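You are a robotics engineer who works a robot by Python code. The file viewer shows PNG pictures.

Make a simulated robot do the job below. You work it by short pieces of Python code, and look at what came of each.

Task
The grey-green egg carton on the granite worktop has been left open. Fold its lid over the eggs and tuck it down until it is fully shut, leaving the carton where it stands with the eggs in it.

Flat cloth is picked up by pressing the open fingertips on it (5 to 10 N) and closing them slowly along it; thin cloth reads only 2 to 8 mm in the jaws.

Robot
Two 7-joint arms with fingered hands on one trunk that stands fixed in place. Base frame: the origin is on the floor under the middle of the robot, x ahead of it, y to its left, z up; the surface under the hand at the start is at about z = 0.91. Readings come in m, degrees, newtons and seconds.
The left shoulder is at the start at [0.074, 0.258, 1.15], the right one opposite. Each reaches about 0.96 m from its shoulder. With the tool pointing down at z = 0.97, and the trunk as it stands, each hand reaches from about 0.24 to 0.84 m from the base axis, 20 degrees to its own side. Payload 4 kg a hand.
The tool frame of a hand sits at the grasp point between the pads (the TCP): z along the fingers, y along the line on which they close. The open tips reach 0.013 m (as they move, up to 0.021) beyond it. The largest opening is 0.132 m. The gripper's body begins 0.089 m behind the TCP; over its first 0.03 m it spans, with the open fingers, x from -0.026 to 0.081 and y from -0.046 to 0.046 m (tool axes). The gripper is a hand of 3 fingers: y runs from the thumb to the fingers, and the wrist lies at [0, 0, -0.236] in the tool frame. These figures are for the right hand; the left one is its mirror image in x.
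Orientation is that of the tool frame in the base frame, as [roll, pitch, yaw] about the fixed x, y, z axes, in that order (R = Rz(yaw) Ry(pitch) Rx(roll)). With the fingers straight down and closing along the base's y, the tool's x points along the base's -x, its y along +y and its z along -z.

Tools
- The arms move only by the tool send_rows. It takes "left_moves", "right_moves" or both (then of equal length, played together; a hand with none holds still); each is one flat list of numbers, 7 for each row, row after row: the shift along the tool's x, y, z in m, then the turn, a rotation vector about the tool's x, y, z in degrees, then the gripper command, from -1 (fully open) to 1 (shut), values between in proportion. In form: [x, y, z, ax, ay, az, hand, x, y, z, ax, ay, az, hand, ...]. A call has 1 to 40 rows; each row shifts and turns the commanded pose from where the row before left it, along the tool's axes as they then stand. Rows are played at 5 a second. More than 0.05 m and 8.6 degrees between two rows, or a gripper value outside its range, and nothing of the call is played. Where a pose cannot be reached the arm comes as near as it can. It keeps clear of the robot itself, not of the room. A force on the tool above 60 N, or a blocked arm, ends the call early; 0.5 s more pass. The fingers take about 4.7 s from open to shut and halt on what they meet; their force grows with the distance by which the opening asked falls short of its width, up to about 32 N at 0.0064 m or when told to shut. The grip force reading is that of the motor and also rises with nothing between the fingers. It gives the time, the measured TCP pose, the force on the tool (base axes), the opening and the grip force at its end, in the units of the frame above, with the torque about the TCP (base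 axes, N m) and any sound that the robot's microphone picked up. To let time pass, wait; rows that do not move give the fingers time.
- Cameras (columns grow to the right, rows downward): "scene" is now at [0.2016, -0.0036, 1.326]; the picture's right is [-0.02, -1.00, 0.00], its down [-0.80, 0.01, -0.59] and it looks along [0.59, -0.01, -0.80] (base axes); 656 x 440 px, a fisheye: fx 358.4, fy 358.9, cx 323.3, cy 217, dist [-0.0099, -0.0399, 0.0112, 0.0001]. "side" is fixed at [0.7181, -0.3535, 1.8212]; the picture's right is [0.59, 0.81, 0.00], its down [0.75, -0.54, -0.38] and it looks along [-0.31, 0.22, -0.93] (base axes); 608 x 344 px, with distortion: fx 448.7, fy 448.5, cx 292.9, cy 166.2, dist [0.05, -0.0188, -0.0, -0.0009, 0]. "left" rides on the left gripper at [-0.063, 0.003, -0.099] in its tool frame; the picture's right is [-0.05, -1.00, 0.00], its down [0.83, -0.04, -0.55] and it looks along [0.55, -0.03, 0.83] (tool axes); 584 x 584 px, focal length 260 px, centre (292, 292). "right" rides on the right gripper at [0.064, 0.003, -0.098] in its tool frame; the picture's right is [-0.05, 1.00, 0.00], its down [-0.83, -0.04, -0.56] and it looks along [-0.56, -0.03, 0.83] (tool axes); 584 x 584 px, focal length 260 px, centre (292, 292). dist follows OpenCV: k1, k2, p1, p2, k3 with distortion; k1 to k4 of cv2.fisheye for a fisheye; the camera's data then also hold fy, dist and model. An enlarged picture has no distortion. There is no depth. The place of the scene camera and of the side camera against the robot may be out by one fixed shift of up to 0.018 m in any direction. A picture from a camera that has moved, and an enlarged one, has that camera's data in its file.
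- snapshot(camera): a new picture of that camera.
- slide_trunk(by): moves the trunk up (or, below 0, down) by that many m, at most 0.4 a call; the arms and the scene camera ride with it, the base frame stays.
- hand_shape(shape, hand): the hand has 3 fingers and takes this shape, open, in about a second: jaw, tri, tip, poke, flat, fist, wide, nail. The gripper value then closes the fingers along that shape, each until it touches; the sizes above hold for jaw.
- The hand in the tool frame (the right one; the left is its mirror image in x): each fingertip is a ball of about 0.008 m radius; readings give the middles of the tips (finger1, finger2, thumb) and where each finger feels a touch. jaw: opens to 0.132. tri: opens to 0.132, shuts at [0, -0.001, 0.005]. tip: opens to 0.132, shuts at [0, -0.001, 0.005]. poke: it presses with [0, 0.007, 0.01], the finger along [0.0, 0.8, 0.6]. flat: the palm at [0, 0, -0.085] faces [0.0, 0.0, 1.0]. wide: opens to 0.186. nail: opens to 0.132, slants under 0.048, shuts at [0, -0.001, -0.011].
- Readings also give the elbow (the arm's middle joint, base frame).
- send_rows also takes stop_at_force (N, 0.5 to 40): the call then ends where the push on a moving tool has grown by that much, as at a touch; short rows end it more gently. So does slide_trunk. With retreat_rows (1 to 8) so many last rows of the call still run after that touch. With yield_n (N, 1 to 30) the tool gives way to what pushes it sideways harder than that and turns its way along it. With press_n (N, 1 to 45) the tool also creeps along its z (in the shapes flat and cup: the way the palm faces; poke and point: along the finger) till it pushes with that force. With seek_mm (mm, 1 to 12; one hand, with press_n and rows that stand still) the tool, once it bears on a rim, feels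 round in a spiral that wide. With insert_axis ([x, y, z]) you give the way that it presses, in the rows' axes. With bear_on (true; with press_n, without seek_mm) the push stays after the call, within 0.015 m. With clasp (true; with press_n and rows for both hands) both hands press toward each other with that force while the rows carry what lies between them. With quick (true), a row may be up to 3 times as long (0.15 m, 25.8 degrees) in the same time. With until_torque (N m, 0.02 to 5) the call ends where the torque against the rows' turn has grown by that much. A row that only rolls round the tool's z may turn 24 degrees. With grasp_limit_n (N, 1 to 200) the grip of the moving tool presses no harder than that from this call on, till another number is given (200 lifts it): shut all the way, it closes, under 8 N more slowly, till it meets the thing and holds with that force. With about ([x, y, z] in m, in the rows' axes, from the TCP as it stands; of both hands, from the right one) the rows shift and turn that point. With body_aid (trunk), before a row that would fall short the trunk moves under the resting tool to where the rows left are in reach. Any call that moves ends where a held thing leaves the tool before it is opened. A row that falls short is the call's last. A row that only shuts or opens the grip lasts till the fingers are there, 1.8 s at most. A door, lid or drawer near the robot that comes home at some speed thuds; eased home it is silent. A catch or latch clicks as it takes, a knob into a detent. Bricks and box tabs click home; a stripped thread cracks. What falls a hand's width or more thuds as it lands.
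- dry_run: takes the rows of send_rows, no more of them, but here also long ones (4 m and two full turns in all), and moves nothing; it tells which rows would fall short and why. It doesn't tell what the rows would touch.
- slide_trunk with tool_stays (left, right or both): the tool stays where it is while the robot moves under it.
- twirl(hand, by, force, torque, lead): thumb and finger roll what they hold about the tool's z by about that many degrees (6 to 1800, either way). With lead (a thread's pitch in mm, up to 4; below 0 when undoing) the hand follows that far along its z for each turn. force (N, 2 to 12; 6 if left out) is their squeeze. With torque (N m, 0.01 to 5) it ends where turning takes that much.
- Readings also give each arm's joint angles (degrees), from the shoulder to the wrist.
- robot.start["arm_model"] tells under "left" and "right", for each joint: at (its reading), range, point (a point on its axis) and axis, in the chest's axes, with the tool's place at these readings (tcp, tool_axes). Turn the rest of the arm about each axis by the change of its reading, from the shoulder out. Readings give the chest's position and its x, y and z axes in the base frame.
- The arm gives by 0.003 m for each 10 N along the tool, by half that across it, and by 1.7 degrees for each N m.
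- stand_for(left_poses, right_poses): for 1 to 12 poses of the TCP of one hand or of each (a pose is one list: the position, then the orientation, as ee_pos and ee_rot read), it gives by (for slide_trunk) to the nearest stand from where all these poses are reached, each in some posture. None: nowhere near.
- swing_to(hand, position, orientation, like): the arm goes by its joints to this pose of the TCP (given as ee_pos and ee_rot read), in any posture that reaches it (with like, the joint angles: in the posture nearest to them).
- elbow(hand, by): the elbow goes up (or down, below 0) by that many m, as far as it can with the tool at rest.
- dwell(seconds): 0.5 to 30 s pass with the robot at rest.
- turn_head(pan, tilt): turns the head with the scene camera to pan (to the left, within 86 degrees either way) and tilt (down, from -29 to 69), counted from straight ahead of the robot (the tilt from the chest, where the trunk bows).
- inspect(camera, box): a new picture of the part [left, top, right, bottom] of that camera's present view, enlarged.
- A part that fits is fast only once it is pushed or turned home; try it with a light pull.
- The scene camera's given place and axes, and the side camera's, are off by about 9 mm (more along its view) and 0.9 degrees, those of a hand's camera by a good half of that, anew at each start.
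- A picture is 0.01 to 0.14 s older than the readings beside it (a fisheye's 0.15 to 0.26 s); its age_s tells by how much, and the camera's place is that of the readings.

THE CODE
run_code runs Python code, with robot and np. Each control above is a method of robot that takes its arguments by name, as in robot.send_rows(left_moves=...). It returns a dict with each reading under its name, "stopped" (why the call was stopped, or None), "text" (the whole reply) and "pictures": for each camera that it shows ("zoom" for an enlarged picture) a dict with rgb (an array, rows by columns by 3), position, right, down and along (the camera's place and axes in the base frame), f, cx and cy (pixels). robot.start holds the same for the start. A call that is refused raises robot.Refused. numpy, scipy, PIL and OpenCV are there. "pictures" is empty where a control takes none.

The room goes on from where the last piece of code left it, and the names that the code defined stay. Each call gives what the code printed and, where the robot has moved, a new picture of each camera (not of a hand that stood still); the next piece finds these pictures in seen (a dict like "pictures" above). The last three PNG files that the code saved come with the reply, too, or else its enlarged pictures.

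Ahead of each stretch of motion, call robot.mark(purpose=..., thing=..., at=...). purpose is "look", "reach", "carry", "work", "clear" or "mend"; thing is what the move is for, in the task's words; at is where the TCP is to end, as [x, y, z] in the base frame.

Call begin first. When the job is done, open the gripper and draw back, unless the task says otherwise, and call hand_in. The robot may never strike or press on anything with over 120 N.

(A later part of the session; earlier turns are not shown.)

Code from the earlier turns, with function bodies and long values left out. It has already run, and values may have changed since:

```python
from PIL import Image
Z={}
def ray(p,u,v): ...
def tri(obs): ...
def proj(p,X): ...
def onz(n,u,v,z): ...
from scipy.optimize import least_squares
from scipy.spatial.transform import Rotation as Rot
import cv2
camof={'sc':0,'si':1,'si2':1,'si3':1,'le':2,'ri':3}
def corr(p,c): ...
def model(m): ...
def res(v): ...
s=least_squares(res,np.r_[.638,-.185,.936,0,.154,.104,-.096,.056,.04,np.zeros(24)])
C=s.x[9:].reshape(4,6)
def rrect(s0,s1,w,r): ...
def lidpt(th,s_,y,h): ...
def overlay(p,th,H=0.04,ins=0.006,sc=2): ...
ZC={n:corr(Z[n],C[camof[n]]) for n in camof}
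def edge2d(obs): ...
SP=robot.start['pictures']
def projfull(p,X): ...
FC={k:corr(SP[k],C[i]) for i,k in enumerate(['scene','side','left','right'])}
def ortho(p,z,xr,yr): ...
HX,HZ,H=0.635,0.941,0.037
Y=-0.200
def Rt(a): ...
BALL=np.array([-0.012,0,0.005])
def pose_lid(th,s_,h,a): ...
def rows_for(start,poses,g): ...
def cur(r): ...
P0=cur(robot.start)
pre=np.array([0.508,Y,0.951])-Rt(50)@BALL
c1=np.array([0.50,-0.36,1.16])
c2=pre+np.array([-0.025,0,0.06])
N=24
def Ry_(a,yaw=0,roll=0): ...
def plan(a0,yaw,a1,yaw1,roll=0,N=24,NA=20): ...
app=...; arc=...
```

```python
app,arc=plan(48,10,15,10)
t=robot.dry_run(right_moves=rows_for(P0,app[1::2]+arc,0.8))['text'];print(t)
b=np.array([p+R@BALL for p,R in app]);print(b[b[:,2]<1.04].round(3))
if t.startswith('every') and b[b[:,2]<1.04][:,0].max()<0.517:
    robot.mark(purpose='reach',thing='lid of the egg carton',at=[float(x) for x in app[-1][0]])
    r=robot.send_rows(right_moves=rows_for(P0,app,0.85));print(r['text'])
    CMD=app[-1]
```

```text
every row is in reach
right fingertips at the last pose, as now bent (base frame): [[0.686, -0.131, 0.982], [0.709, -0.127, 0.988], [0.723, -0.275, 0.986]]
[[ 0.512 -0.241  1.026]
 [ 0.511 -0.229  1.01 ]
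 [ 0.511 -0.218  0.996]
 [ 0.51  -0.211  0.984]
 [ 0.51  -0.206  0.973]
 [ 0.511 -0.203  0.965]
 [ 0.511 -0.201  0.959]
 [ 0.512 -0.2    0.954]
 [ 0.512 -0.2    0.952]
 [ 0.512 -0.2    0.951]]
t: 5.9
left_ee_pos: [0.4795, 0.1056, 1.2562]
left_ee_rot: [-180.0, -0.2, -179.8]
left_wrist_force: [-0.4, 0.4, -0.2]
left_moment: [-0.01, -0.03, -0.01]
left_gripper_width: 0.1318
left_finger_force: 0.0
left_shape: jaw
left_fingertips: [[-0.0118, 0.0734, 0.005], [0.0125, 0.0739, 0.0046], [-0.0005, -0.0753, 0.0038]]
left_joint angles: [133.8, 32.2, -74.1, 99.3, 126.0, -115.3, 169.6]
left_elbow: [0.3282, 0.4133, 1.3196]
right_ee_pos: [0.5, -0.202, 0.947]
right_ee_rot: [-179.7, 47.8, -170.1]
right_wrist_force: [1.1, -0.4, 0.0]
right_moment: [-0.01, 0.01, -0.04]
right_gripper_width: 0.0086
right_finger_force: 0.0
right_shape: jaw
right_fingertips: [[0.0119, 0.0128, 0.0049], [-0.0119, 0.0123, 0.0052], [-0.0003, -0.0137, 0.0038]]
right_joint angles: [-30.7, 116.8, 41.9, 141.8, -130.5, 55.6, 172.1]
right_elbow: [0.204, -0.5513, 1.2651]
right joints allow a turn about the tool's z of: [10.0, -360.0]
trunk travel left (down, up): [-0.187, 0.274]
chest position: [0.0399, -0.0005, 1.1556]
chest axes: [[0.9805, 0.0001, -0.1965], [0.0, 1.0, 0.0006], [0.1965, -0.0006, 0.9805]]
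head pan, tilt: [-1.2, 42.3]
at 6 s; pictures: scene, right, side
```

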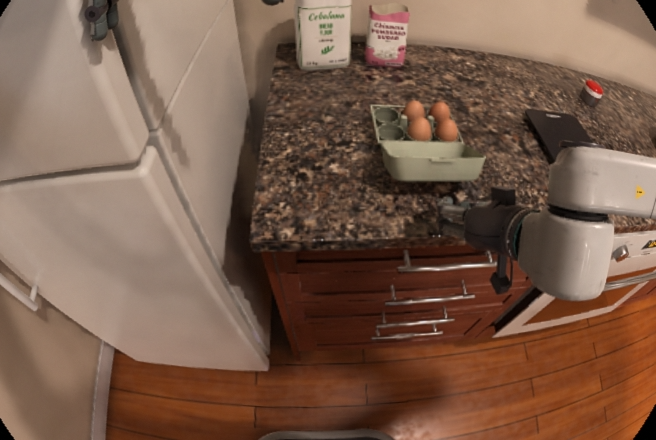

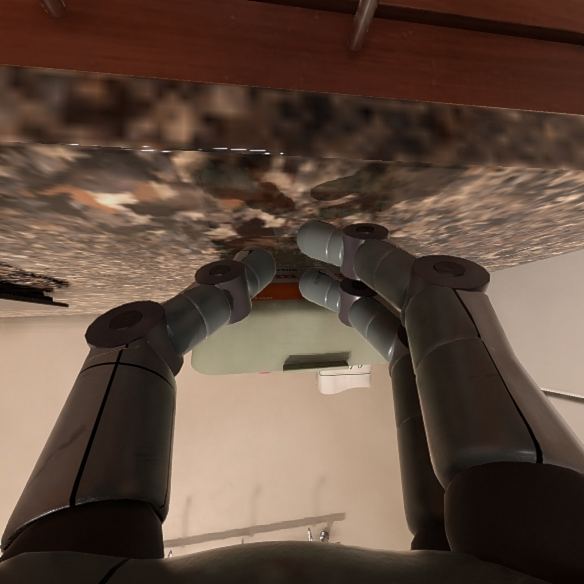

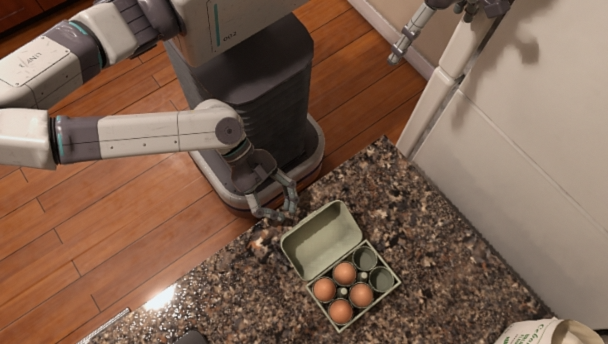

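```python
p=robot.inspect(camera='right',box=[160,170,430,440])['pictures']['zoom']
Image.fromarray(overlay(p,148.5,H=.037,ins=.006)[::-1,::-1]).save('a.png')
p2=robot.inspect(camera='side',box=[230,170,410,335])['pictures']['zoom']
Image.fromarray(overlay(corr(p2,C[1]),148.5,H=.037)).save('b.png')
print(p['position'])
```

```text
[ 0.3847 -0.2175  0.9659]
at 6 s; pictures: a.png, b.png
```

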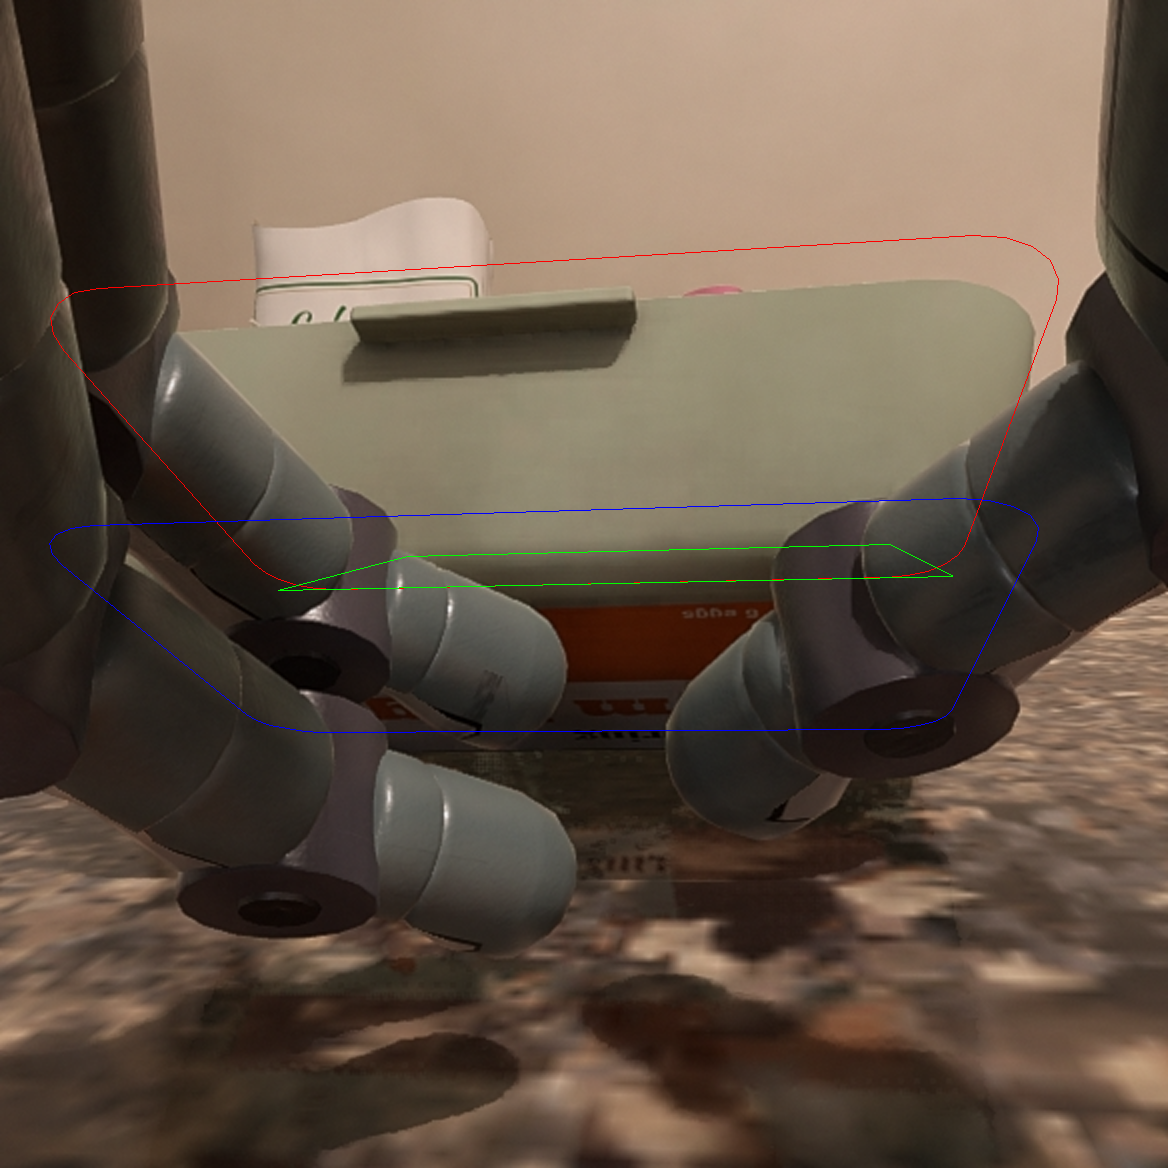

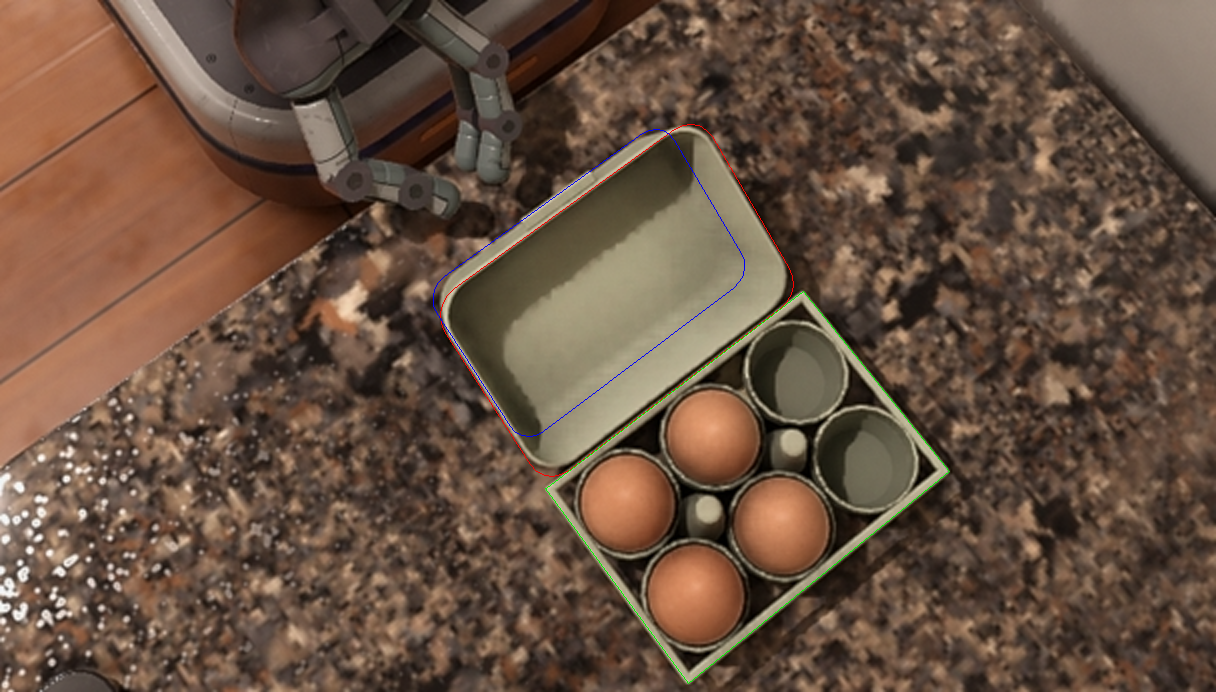

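```python
Z['r2']=p;Z['s4']=p2
P1=cur(r);tips=[P1[0]+P1[1]@np.array(t) for t in r['right_fingertips']]
def fl(u,v): return (1167-u)/2,(1167-v)/2
def cr(C3,R):
    A=R@P0[1].T;return np.r_[A@C3[:3],A@C3[3:]]
def res2(v):
    m=v[:9];C=v[9:].reshape(4,6);P=model(m);rr=list(res(v))
    q=corr(p,cr(C[3],P1[1]))
    for X,uv,sg in[(P['tabL'],fl(351,313),2),(P['tabR'],fl(632,294),2),(tips[0],fl(503,876),5),(tips[1],fl(503,673),5),(tips[2],fl(735,762),5)]:
        rr+=list((proj(q,X)-uv)/sg)
    q=corr(p2,C[1])
    for X,uv in[(tips[0],(234,78.5)),(tips[1],(246,85)),(tips[2],(223,101.5))]: rr+=list((proj(q,X)-uv)/1.5)
    return rr
s2=least_squares(res2,s.x);M=s2.x[:9];C=s2.x[9:].reshape(4,6);print(M.round(4),s2.cost);print(C.round(4));print(np.round(s2.fun[-16:],1))
print(np.sqrt(np.diag(np.linalg.inv(s2.jac.T@s2.jac)))[:9].round(4))
print(np.round(tips,4))
Image.fromarray(overlay(corr(p,cr(C[3],P1[1])),149,H=.037,ins=.006)[::-1,::-1]).save('a.png')
FC={k:corr(SP[k],C[i]) for i,k in enumerate(['scene','side','left','right'])}
for a,b,xr,yr in[('scene','side',(.48,.53),(-.3,0)),('left','side',(.49,.62),(-.08,.03)),('right','side',(.49,.62),(-.4,-.3)),('right','scene',(.49,.7),(-.42,-.32))]:
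    zs=np.arange(.88,.94,.001);sc=[(ortho(FC[a],z,xr,yr)*ortho(FC[b],z,xr,yr)).mean() for z in zs];print(a,b,zs[np.argmax(sc)].round(3),max(sc))
```

```text
[ 0.6423 -0.1802  0.9428  0.0047  0.155   0.1051 -0.0966  0.0552  0.0398] 23.635917536427016
[[-0.0004 -0.0029  0.0119  0.0093  0.0008  0.0003]
 [ 0.0005  0.0012  0.0139  0.0085 -0.0037 -0.0084]
 [-0.0014  0.0038 -0.0004  0.0071 -0.0036 -0.006 ]
 [ 0.009   0.0004  0.002   0.0107 -0.0026 -0.0022]]
[-0.1 -0.1 -0.3 -0.2  0.5 -0.2  0.1 -0.4 -1.4  1.2  1.4  0.6  1.2  0.4
 -0.3 -0.8]
[0.001  0.0007 0.0013 0.0039 0.0006 0.0006 0.0005 0.0008 0.0004]
[[ 0.4936 -0.1902  0.9348]
 [ 0.5096 -0.1879  0.9523]
 [ 0.5053 -0.215   0.9447]]
scene side 0.912 0.848409
left side 0.905 0.78308076
right side 0.91 0.9090105
right scene 0.91 0.6330948
at 6 s; pictures: a.png
```

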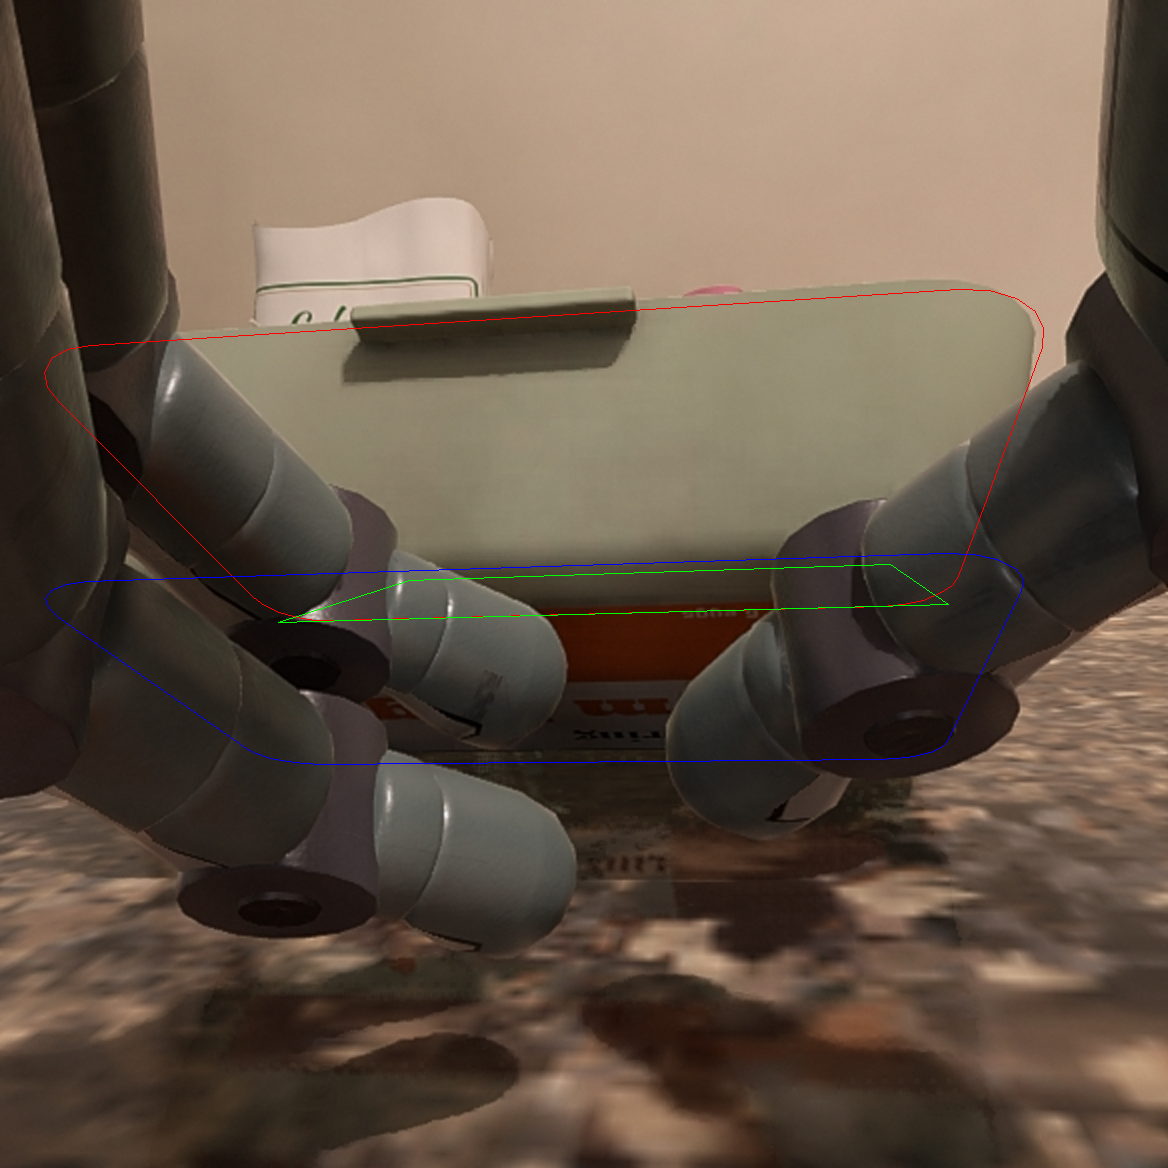

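```python
HX,HZ=0.641,0.943
B2=np.array([-0.012,0.0123,0.005]);Y2=-0.190
def lp(th,s_=.086,h=.045):
    w=np.sin(np.clip(th,0,148)/148*np.pi/2);R=Ry_(15+33*w,10);t=np.radians(th)
    return np.array([HX+s_*np.cos(t)-h*np.sin(t),Y2,HZ+s_*np.sin(t)+h*np.cos(t)])-R@B2,R
R0=Ry_(48,10)
path=[(np.array(b)-R0@B2,R0) for b in([.516,-.1885,.949],[.526,-.189,.946],[.536,-.19,.945])]+[lp(th) for th in np.linspace(150,84,12)]
print(np.array([a+R@B2 for a,R in path]).round(3))
robot.mark(purpose='work',thing='lid of the egg carton',at=[float(x) for x in path[-1][0]])
r=robot.send_rows(right_moves=rows_for(CMD,path,0.85));CMD=path[-1]
def show(r): print('\n'.join(l for l in r['text'].split('\n') if not l.startswith(('left','chest','head','trunk'))))
show(r);print(CMD[0])
def look(th):
    p2=robot.inspect(camera='side',box=[230,170,410,335])['pictures']['zoom']
    Image.fromarray(overlay(corr(p2,C[1]),th,H=.037)).save('b.png')
look(84)
```

```text
[[ 0.516 -0.188  0.949]
 [ 0.526 -0.189  0.946]
 [ 0.536 -0.19   0.945]
 [ 0.544 -0.19   0.947]
 [ 0.545 -0.19   0.957]
 [ 0.547 -0.19   0.967]
 [ 0.55  -0.19   0.977]
 [ 0.554 -0.19   0.986]
 [ 0.559 -0.19   0.995]
 [ 0.565 -0.19   1.003]
 [ 0.572 -0.19   1.011]
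 [ 0.579 -0.19   1.018]
 [ 0.587 -0.19   1.024]
 [ 0.596 -0.19   1.029]
 [ 0.605 -0.19   1.033]]
t: 9.4
right_ee_pos: [0.5955, -0.2027, 1.0314]
right_ee_rot: [-179.7, 40.7, -169.7]
right_wrist_force: [0.6, -0.5, 0.1]
right_moment: [0.0, 0.02, 0.02]
right_gripper_width: 0.0086
right_finger_force: 0.1
right_shape: jaw
right_fingertips: [[0.0119, 0.0128, 0.0049], [-0.0119, 0.0123, 0.0052], [-0.0003, -0.0137, 0.0038]]
right_joint angles: [-33.4, 122.2, 53.5, 118.2, -100.6, 54.9, 143.6]
right_elbow: [0.2295, -0.5334, 1.2805]
right joints allow a turn about the tool's z of: [30.0, -310.0]
[ 0.59519976 -0.2042594   1.02920351]
at 9 s; pictures: scene, right, side, b.png
```

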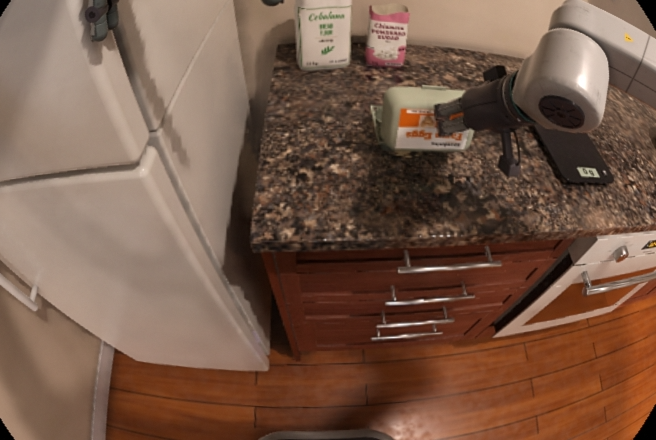

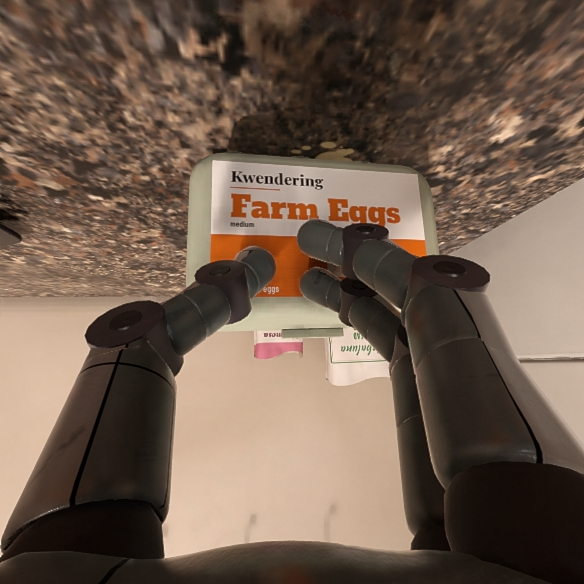

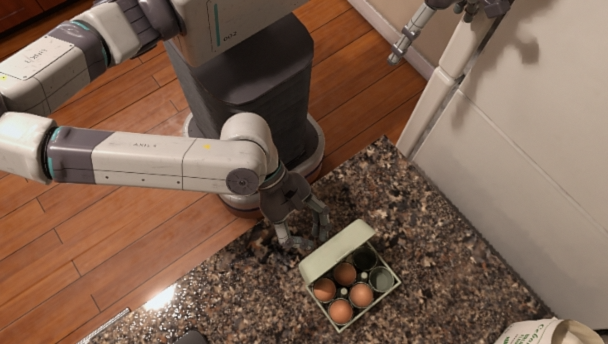

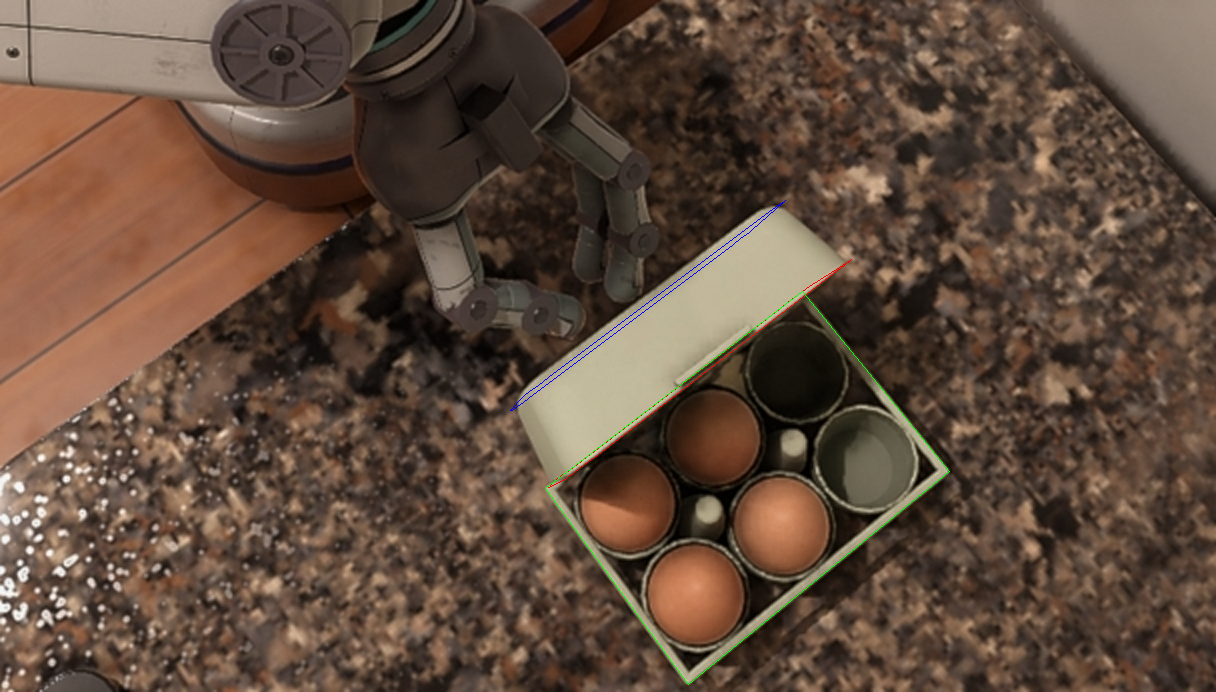

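```python
TIPS=np.array(r['right_fingertips'])
def lp2(th,s_=.088,h=.045):
    a=10+(40.7-10)*np.sin(np.clip(th,0,148)/148*np.pi/2)/np.sin(84/148*np.pi/2);R=Ry_(a,10);t=np.radians(th)
    n=np.array([-np.sin(t),0,np.cos(t)]);h=h-min(((TIPS-B2)@R.T)@n)
    return np.array([HX+s_*np.cos(t)-h*np.sin(t),Y2+0.006*(1-max(th,0)/84),HZ+s_*np.sin(t)+h*np.cos(t)])-R@B2,R
path=[lp2(th,.086+.008*(84-th)/72) for th in np.linspace(78,12,12)]
print(np.array([a+R@B2 for a,R in path]).round(3))
t=robot.dry_run(right_moves=rows_for(CMD,path+[lp2(th,.094) for th in(6,0,-4)],0.85))['text'];print(t)
if t.startswith('every'):
    robot.mark(purpose='work',thing='lid of the egg carton',at=[float(x) for x in path[-1][0]])
    r=robot.send_rows(right_moves=rows_for(CMD,path,0.85),stop_at_force=5);CMD=path[-1]
    show(r);print(CMD[0]);look(12)
```

```text
[[ 0.615 -0.19   1.037]
 [ 0.625 -0.189  1.04 ]
 [ 0.636 -0.189  1.042]
 [ 0.646 -0.188  1.042]
 [ 0.657 -0.188  1.042]
 [ 0.668 -0.187  1.04 ]
 [ 0.678 -0.187  1.037]
 [ 0.688 -0.187  1.033]
 [ 0.698 -0.186  1.028]
 [ 0.707 -0.186  1.022]
 [ 0.716 -0.185  1.015]
 [ 0.723 -0.185  1.008]]
right hand would fall short: row 14 (row 14: joint 1, 2 at its end (1 is at the shoulder); short by 0.004 m and 1.0 degrees; another posture of the arm reaches the last pose; with body_aid the robot looks for a place from which the rows are in reach)
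right fingertips at the last pose, as now bent (base frame): [[0.714, -0.187, 0.985], [0.738, -0.183, 0.989], [0.73, -0.211, 0.988]]
at 9 s; pictures: scene, side
```

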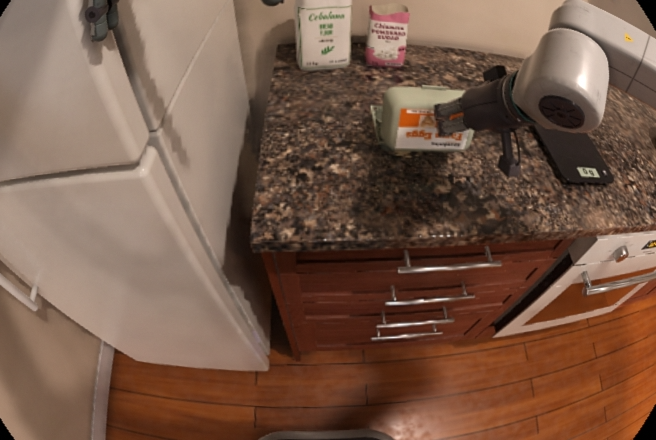

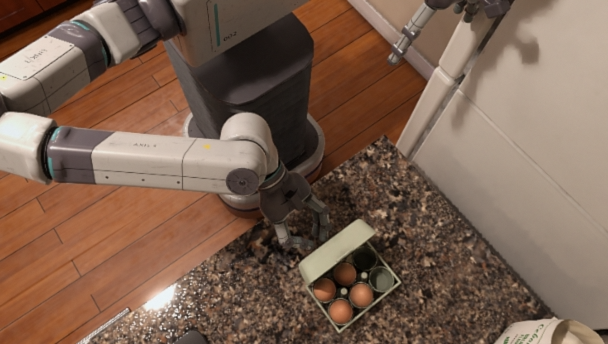

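```python
def lp2(th,s_=.088,h=.045,a1=22):
    a=a1+(40.7-a1)*np.sin(np.clip(th,0,148)/148*np.pi/2)/np.sin(84/148*np.pi/2);R=Ry_(a,10);t=np.radians(th)
    n=np.array([-np.sin(t),0,np.cos(t)]);h=h-min(((TIPS-B2)@R.T)@n)
    return np.array([HX+s_*np.cos(t)-h*np.sin(t),Y2+0.006*(1-max(th,0)/84),HZ+s_*np.sin(t)+h*np.cos(t)])-R@B2,R
path=[lp2(th,.086+.012*((84-th)/72)**2) for th in np.linspace(78,12,12)]
t=robot.dry_run(right_moves=rows_for(CMD,path+[lp2(th,.098) for th in(6,0,-4,-8)],0.85))['text'];print(t)
if t.startswith('every'):
    robot.mark(purpose='work',thing='lid of the egg carton',at=[float(x) for x in path[-1][0]])
    r=robot.send_rows(right_moves=rows_for(CMD,path,0.85),stop_at_force=5);CMD=path[-1]
    show(r);print(CMD[0]);look(12)
```

```text
every row is in reach
right fingertips at the last pose, as now bent (base frame): [[0.723, -0.186, 0.979], [0.745, -0.182, 0.988], [0.739, -0.211, 0.984]]
t: 14.9
right_ee_pos: [0.715, -0.1962, 1.0132]
right_ee_rot: [180.0, 25.2, -170.0]
right_wrist_force: [0.4, 0.5, 0.1]
right_moment: [0.0, -0.01, -0.04]
right_gripper_width: 0.0086
right_finger_force: 0.0
right_shape: jaw
right_fingertips: [[0.0119, 0.0128, 0.0049], [-0.0119, 0.0123, 0.0052], [-0.0003, -0.0137, 0.0038]]
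right_joint angles: [-47.8, 141.3, 56.9, 81.4, -76.2, 59.4, 117.9]
right_elbow: [0.3229, -0.4482, 1.2811]
right joints allow a turn about the tool's z of: [50.0, -290.0]
heard: click
[ 0.71573484 -0.19922567  1.01207406]
at 15 s; pictures: scene, right, side, b.png
```

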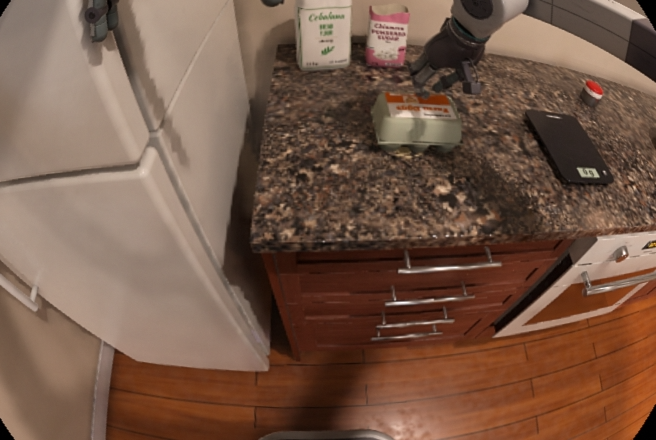

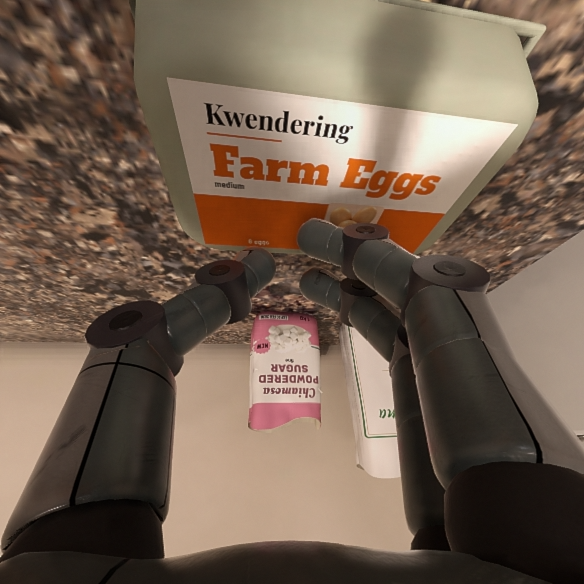

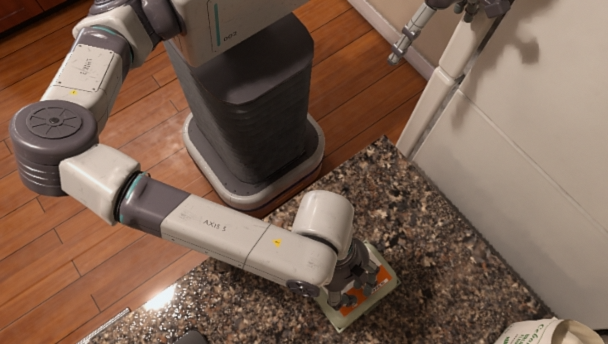

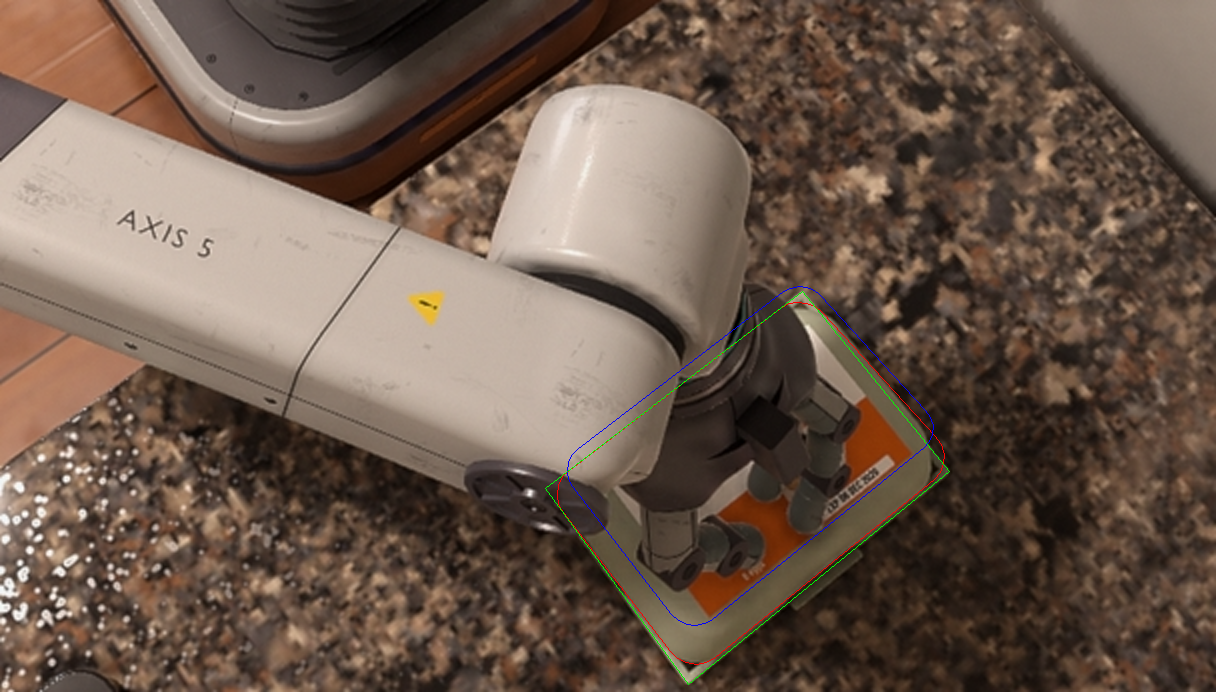

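```python
pa=robot.inspect(camera='scene',box=[360,70,475,170])['pictures']['zoom']
Image.fromarray(overlay(corr(pa,C[0]),0,H=.037)).save('a.png')
pb=robot.inspect(camera='side',box=[305,262,410,338])['pictures']['zoom']
Image.fromarray(overlay(corr(pb,C[1]),0,H=.037)).save('b.png')
pc=robot.inspect(camera='right',box=[400,0,584,184])['pictures']['zoom']
Image.fromarray(pc['rgb'][::-1,::-1]).save('c.png')
```

```text
at 15 s; pictures: a.png, b.png, c.png
```

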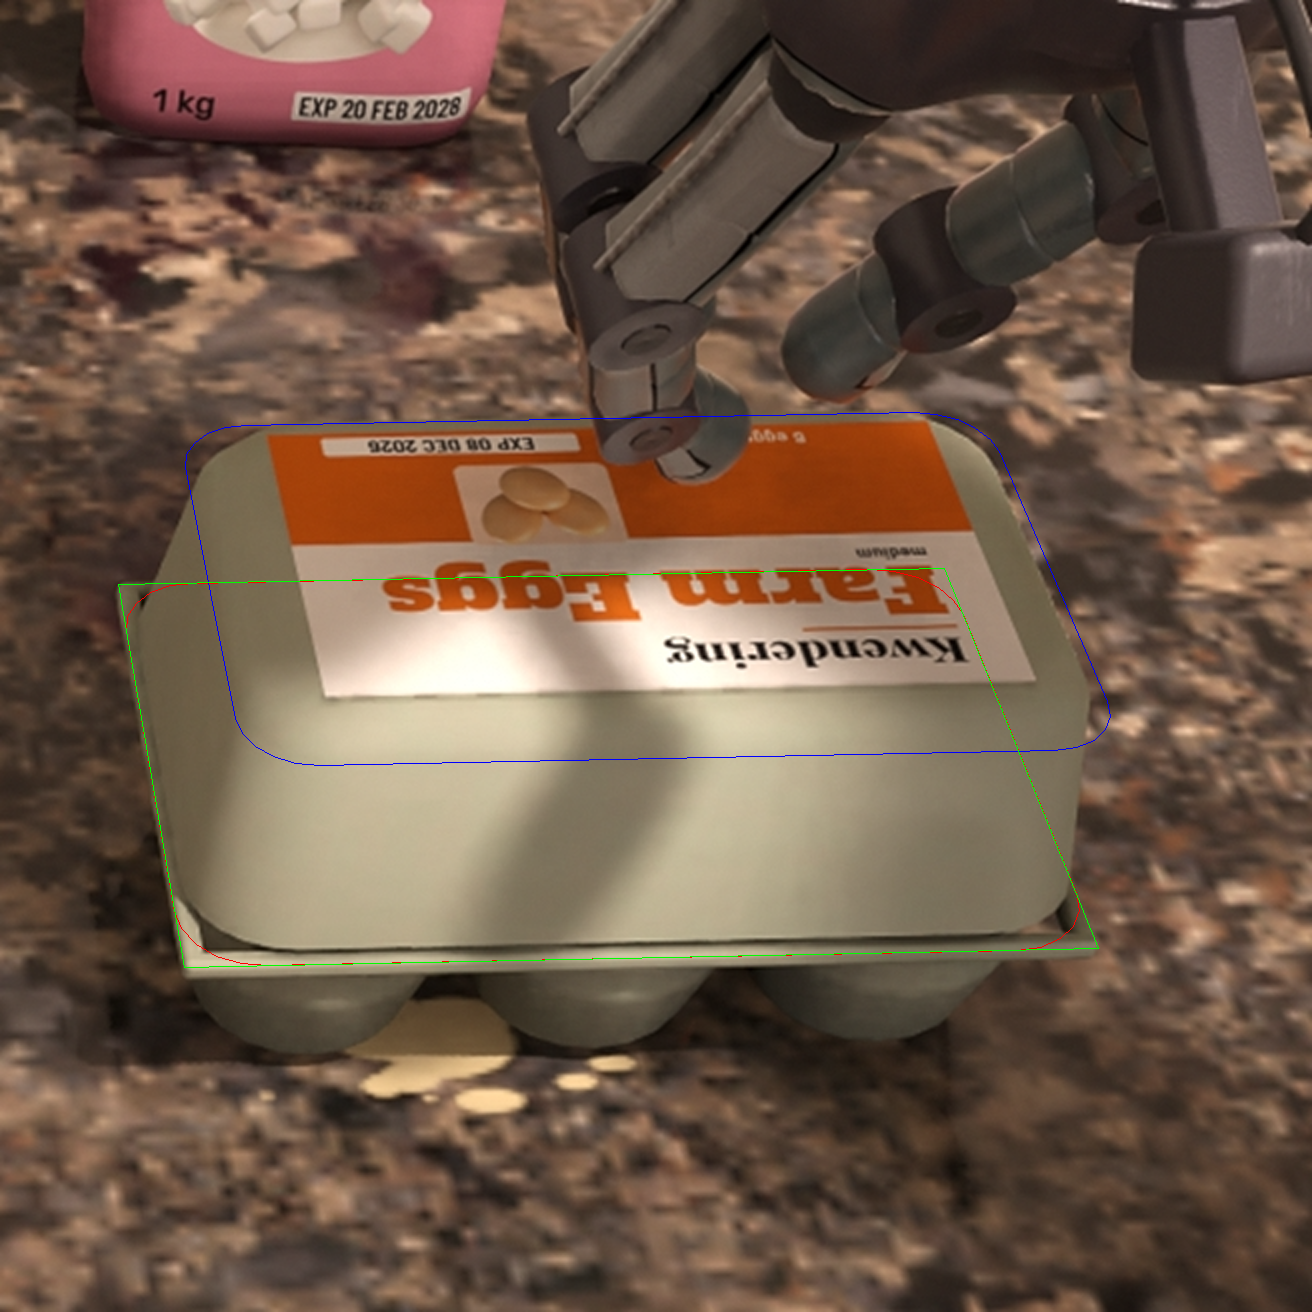

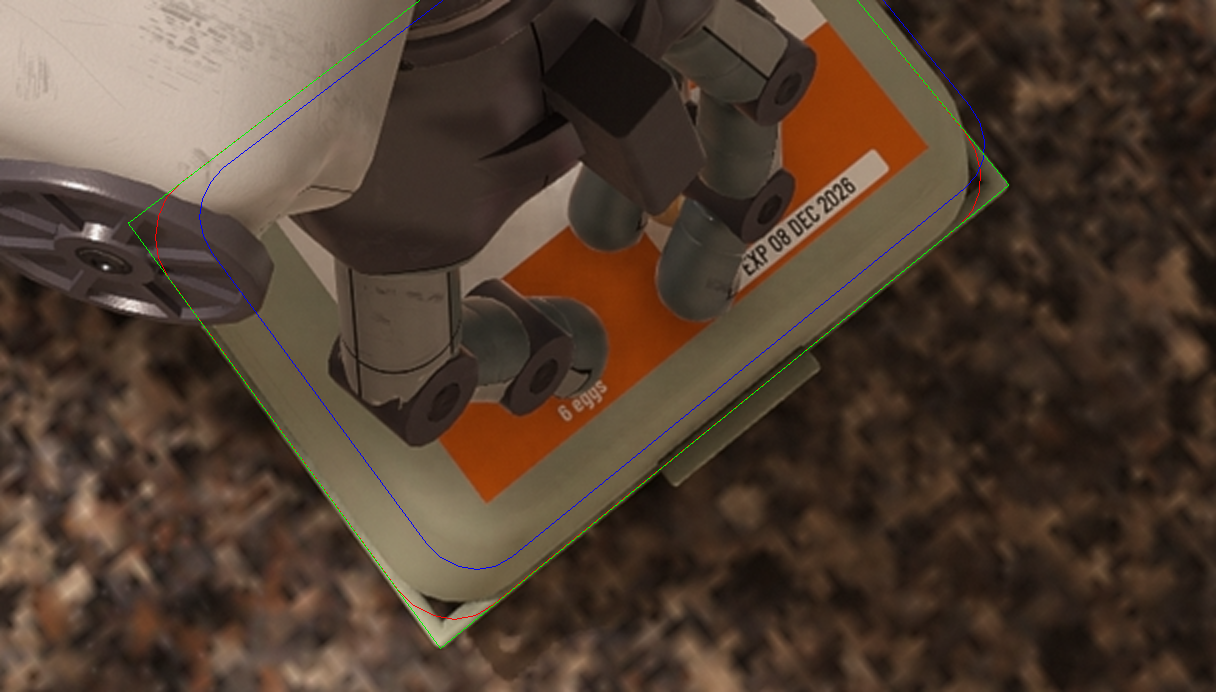

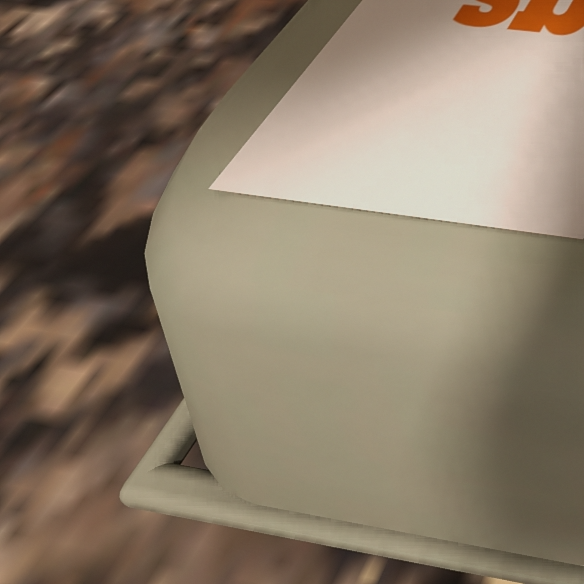

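```python
e,R=lp2(0,.098)
path=[lp2(8,.099),lp2(4,.100),(e+[0,0,.003],R)]+[(e+[0,0,dz],R) for dz in np.arange(.0015,-.0085,-.001)]
robot.mark(purpose='work',thing='lid of the egg carton',at=[float(x) for x in e])
r=robot.send_rows(right_moves=rows_for(CMD,path,0.85),stop_at_force=6)
show(r);print(e)
Pn=cur(r);print([(Pn[0]+Pn[1]@np.array(t)).round(4) for t in r['right_fingertips']])
pa2=robot.inspect(camera='scene',box=[360,70,475,170])['pictures']['zoom']
Image.fromarray(overlay(corr(pa2,C[0]),0,H=.037)).save('a.png')
pb2=robot.inspect(camera='side',box=[305,262,410,338])['pictures']['zoom']
Image.fromarray(overlay(corr(pb2,C[1]),0,H=.037)).save('b.png')
```

```text
t: 16.7
right_ee_pos: [0.7276, -0.1967, 1.0034]
right_ee_rot: [179.8, 22.1, -170.1]
right_wrist_force: [-0.3, -0.3, 3.0]
right_moment: [0.02, 0.07, 0.03]
right_gripper_width: 0.0086
right_finger_force: 0.0
right_shape: jaw
right_fingertips: [[0.0117, 0.0123, 0.0047], [-0.0119, 0.0123, 0.0052], [-0.0003, -0.0137, 0.0038]]
right_touch: [[0.0163, 0.0105, 0.0137], -, -]
right_joint angles: [-50.9, 144.0, 58.2, 75.5, -73.6, 62.0, 114.2]
right_elbow: [0.3408, -0.4368, 1.27]
right joints allow a turn about the tool's z of: [60.0, -280.0]
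stopped in row 6 (right hand): the force on the tool changed by as much as was asked; the commanded pose now lies on the row's line, as far along as the tool got
[ 0.72833412 -0.19837043  0.99700102]
[array([ 0.7165, -0.1861,  0.9947]), array([ 0.7383, -0.1823,  1.0031]), array([ 0.7317, -0.2099,  0.9999])]
at 17 s; pictures: scene, right, side, a.png, b.png
```

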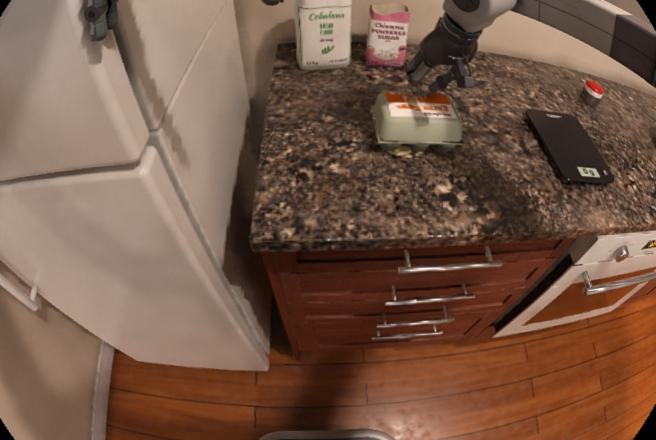

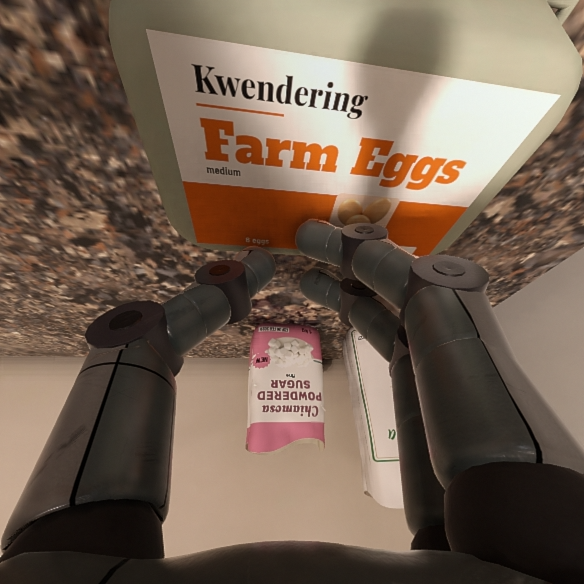

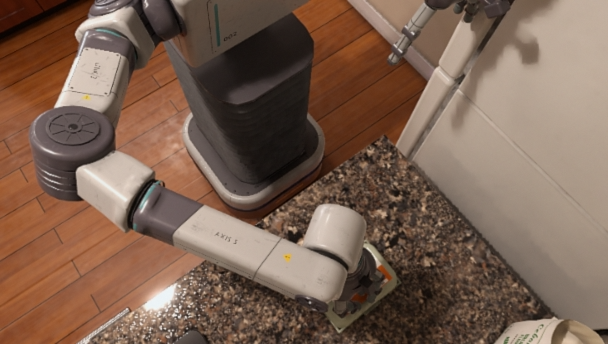

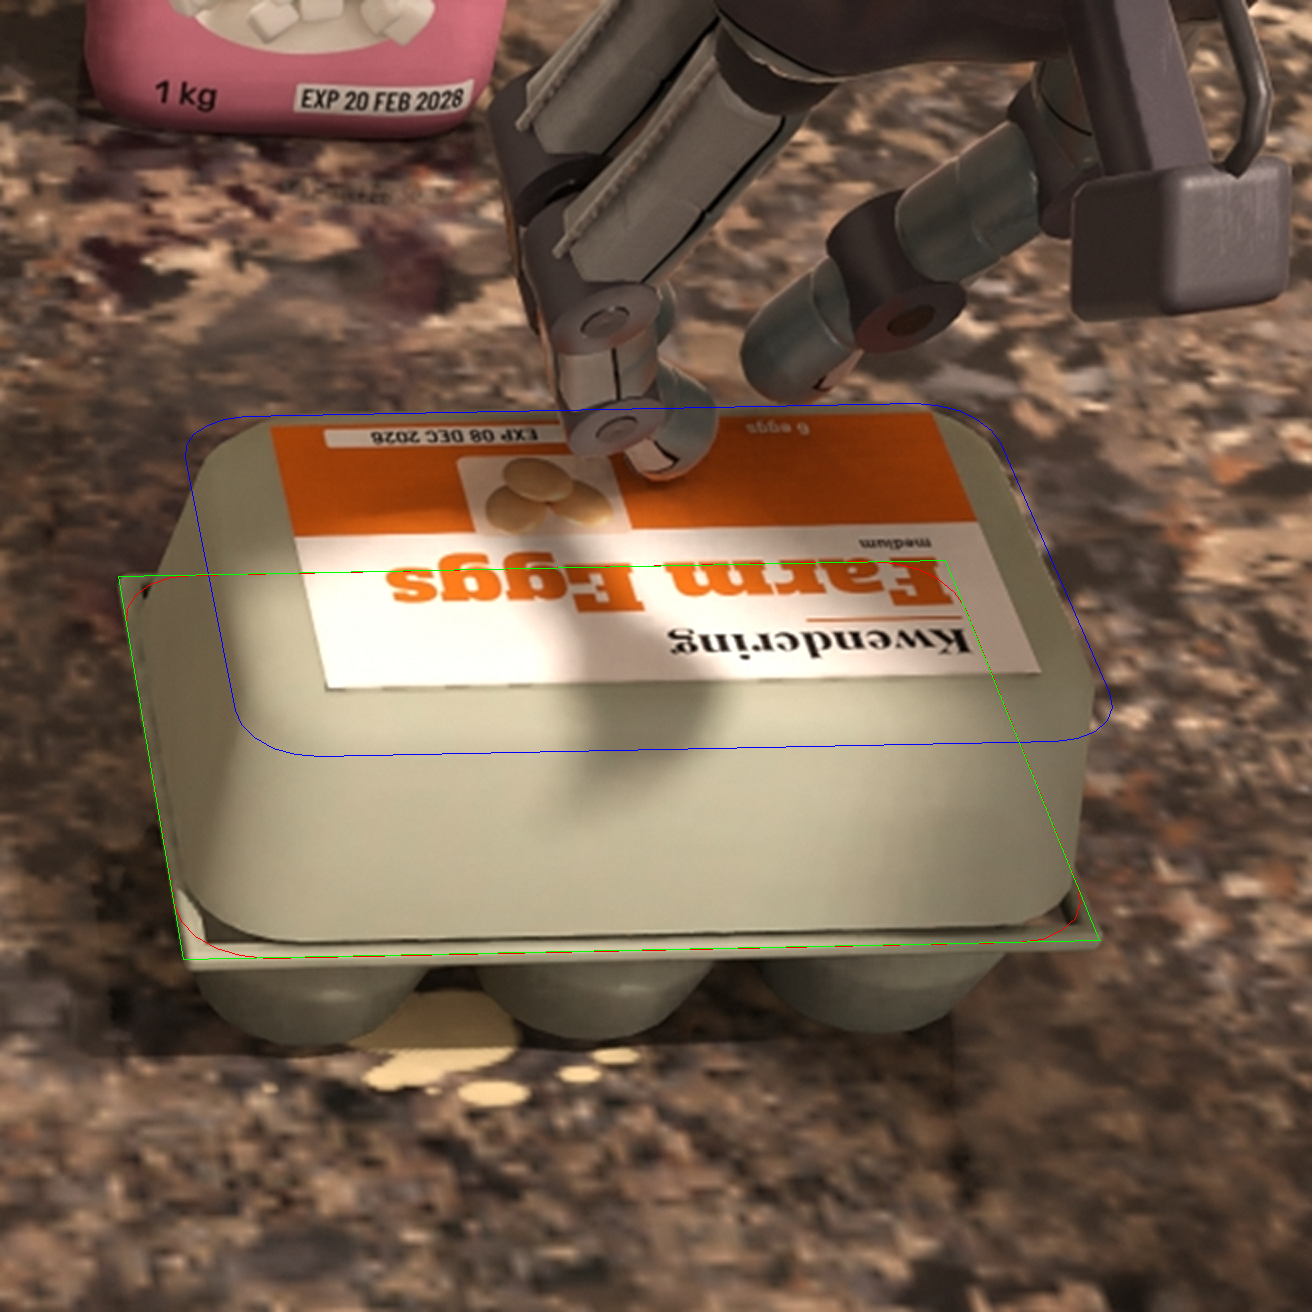

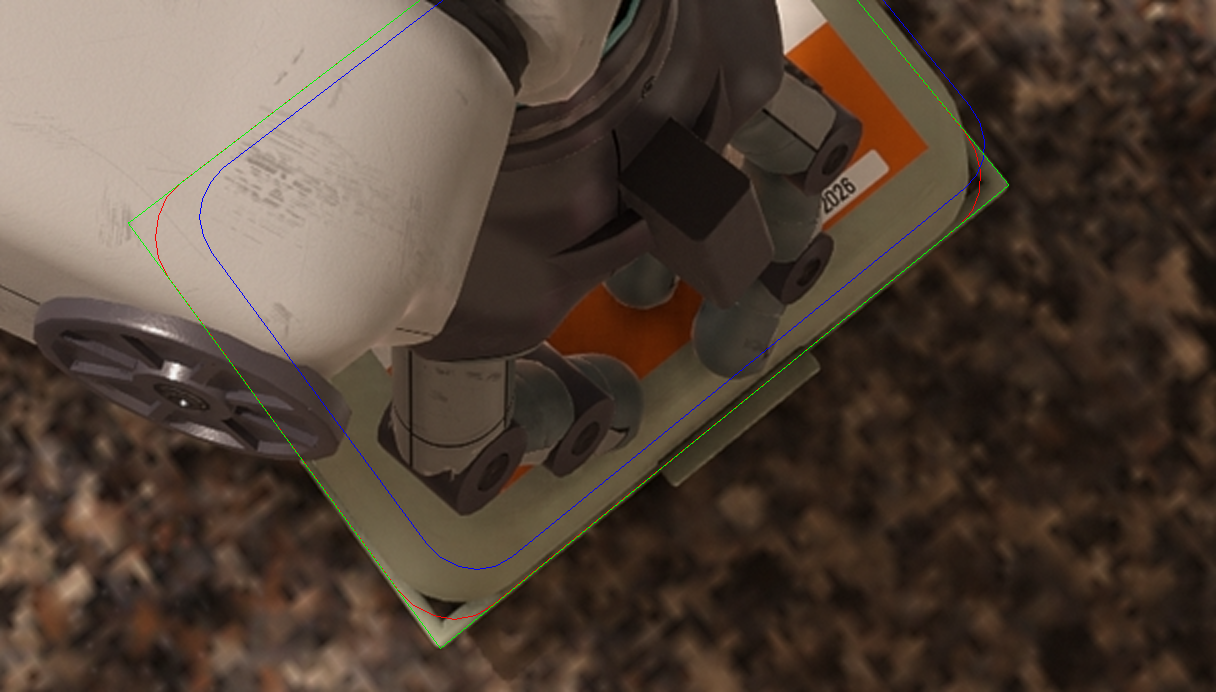

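```python
hp=seen['right']
Z['H']=corr(hp,cr(C[3],Pn[1]));Z['A']=corr(pa2,C[0]);Z['B']=corr(pb,C[1])
L={'nR':[('H',146.5,29.5),('A',1041/2,672/2)],'nL':[('H',561,95),('A',327/2,688/2)],
'fR':[('H',197,242),('A',934/2,412/2),('B',487/2,502/2)],'fL':[('A',270/2,427/2),('B',929/2,148/2)]}
Q={}
for k,o in L.items(): Q[k],er=tri(o);print(k,Q[k].round(4),er)
for a,b in[('nR','fR'),('nL','fL')]:
    d=Q[b]-Q[a];print(np.degrees(np.arctan2(d[2],d[0])))
# vanishing direction of the label's sides
def vd(p,l1,l2):
    n=[np.cross(ray(p,*l[0])[1],ray(p,*l[1])[1]) for l in(l1,l2)];d=np.cross(*n);d*=np.sign(d[0])/np.linalg.norm(d);return d.round(4),np.degrees(np.arcsin(d[2]))
print(vd(Z['H'],[(146.5,29.5),(197,242)],[(561,95),(432,254)]))
print(vd(Z['A'],[(1041/2,672/2),(934/2,412/2)],[(327/2,688/2),(270/2,427/2)]))
Image.fromarray(hp['rgb'][:300]).resize((1752,900),Image.BICUBIC).save('a.png')
pz=robot.inspect(camera='scene',box=[362,95,402,150])['pictures']['zoom'];Image.fromarray(pz['rgb']).resize((1312,1312),Image.BICUBIC).save('b.png')
```

```text
nR [ 0.6609 -0.2388  0.9838] [0.0004, 0.0004]
nL [ 0.6595 -0.1222  0.9853] [0.0011, 0.0011]
fR [ 0.7308 -0.2377  0.9862] [0.0008, 0.0009, 0.0002]
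fL [ 0.7306 -0.1223  0.9848] [0.0003, 0.0003]
1.930336507721517
-0.4405629272159046
(array([0.9999, 0.0051, 0.0151]), np.float64(0.8674556372733138))
(array([1.    , 0.0033, 0.0058]), np.float64(0.3327753777983119))
at 17 s; pictures: a.png, b.png
```

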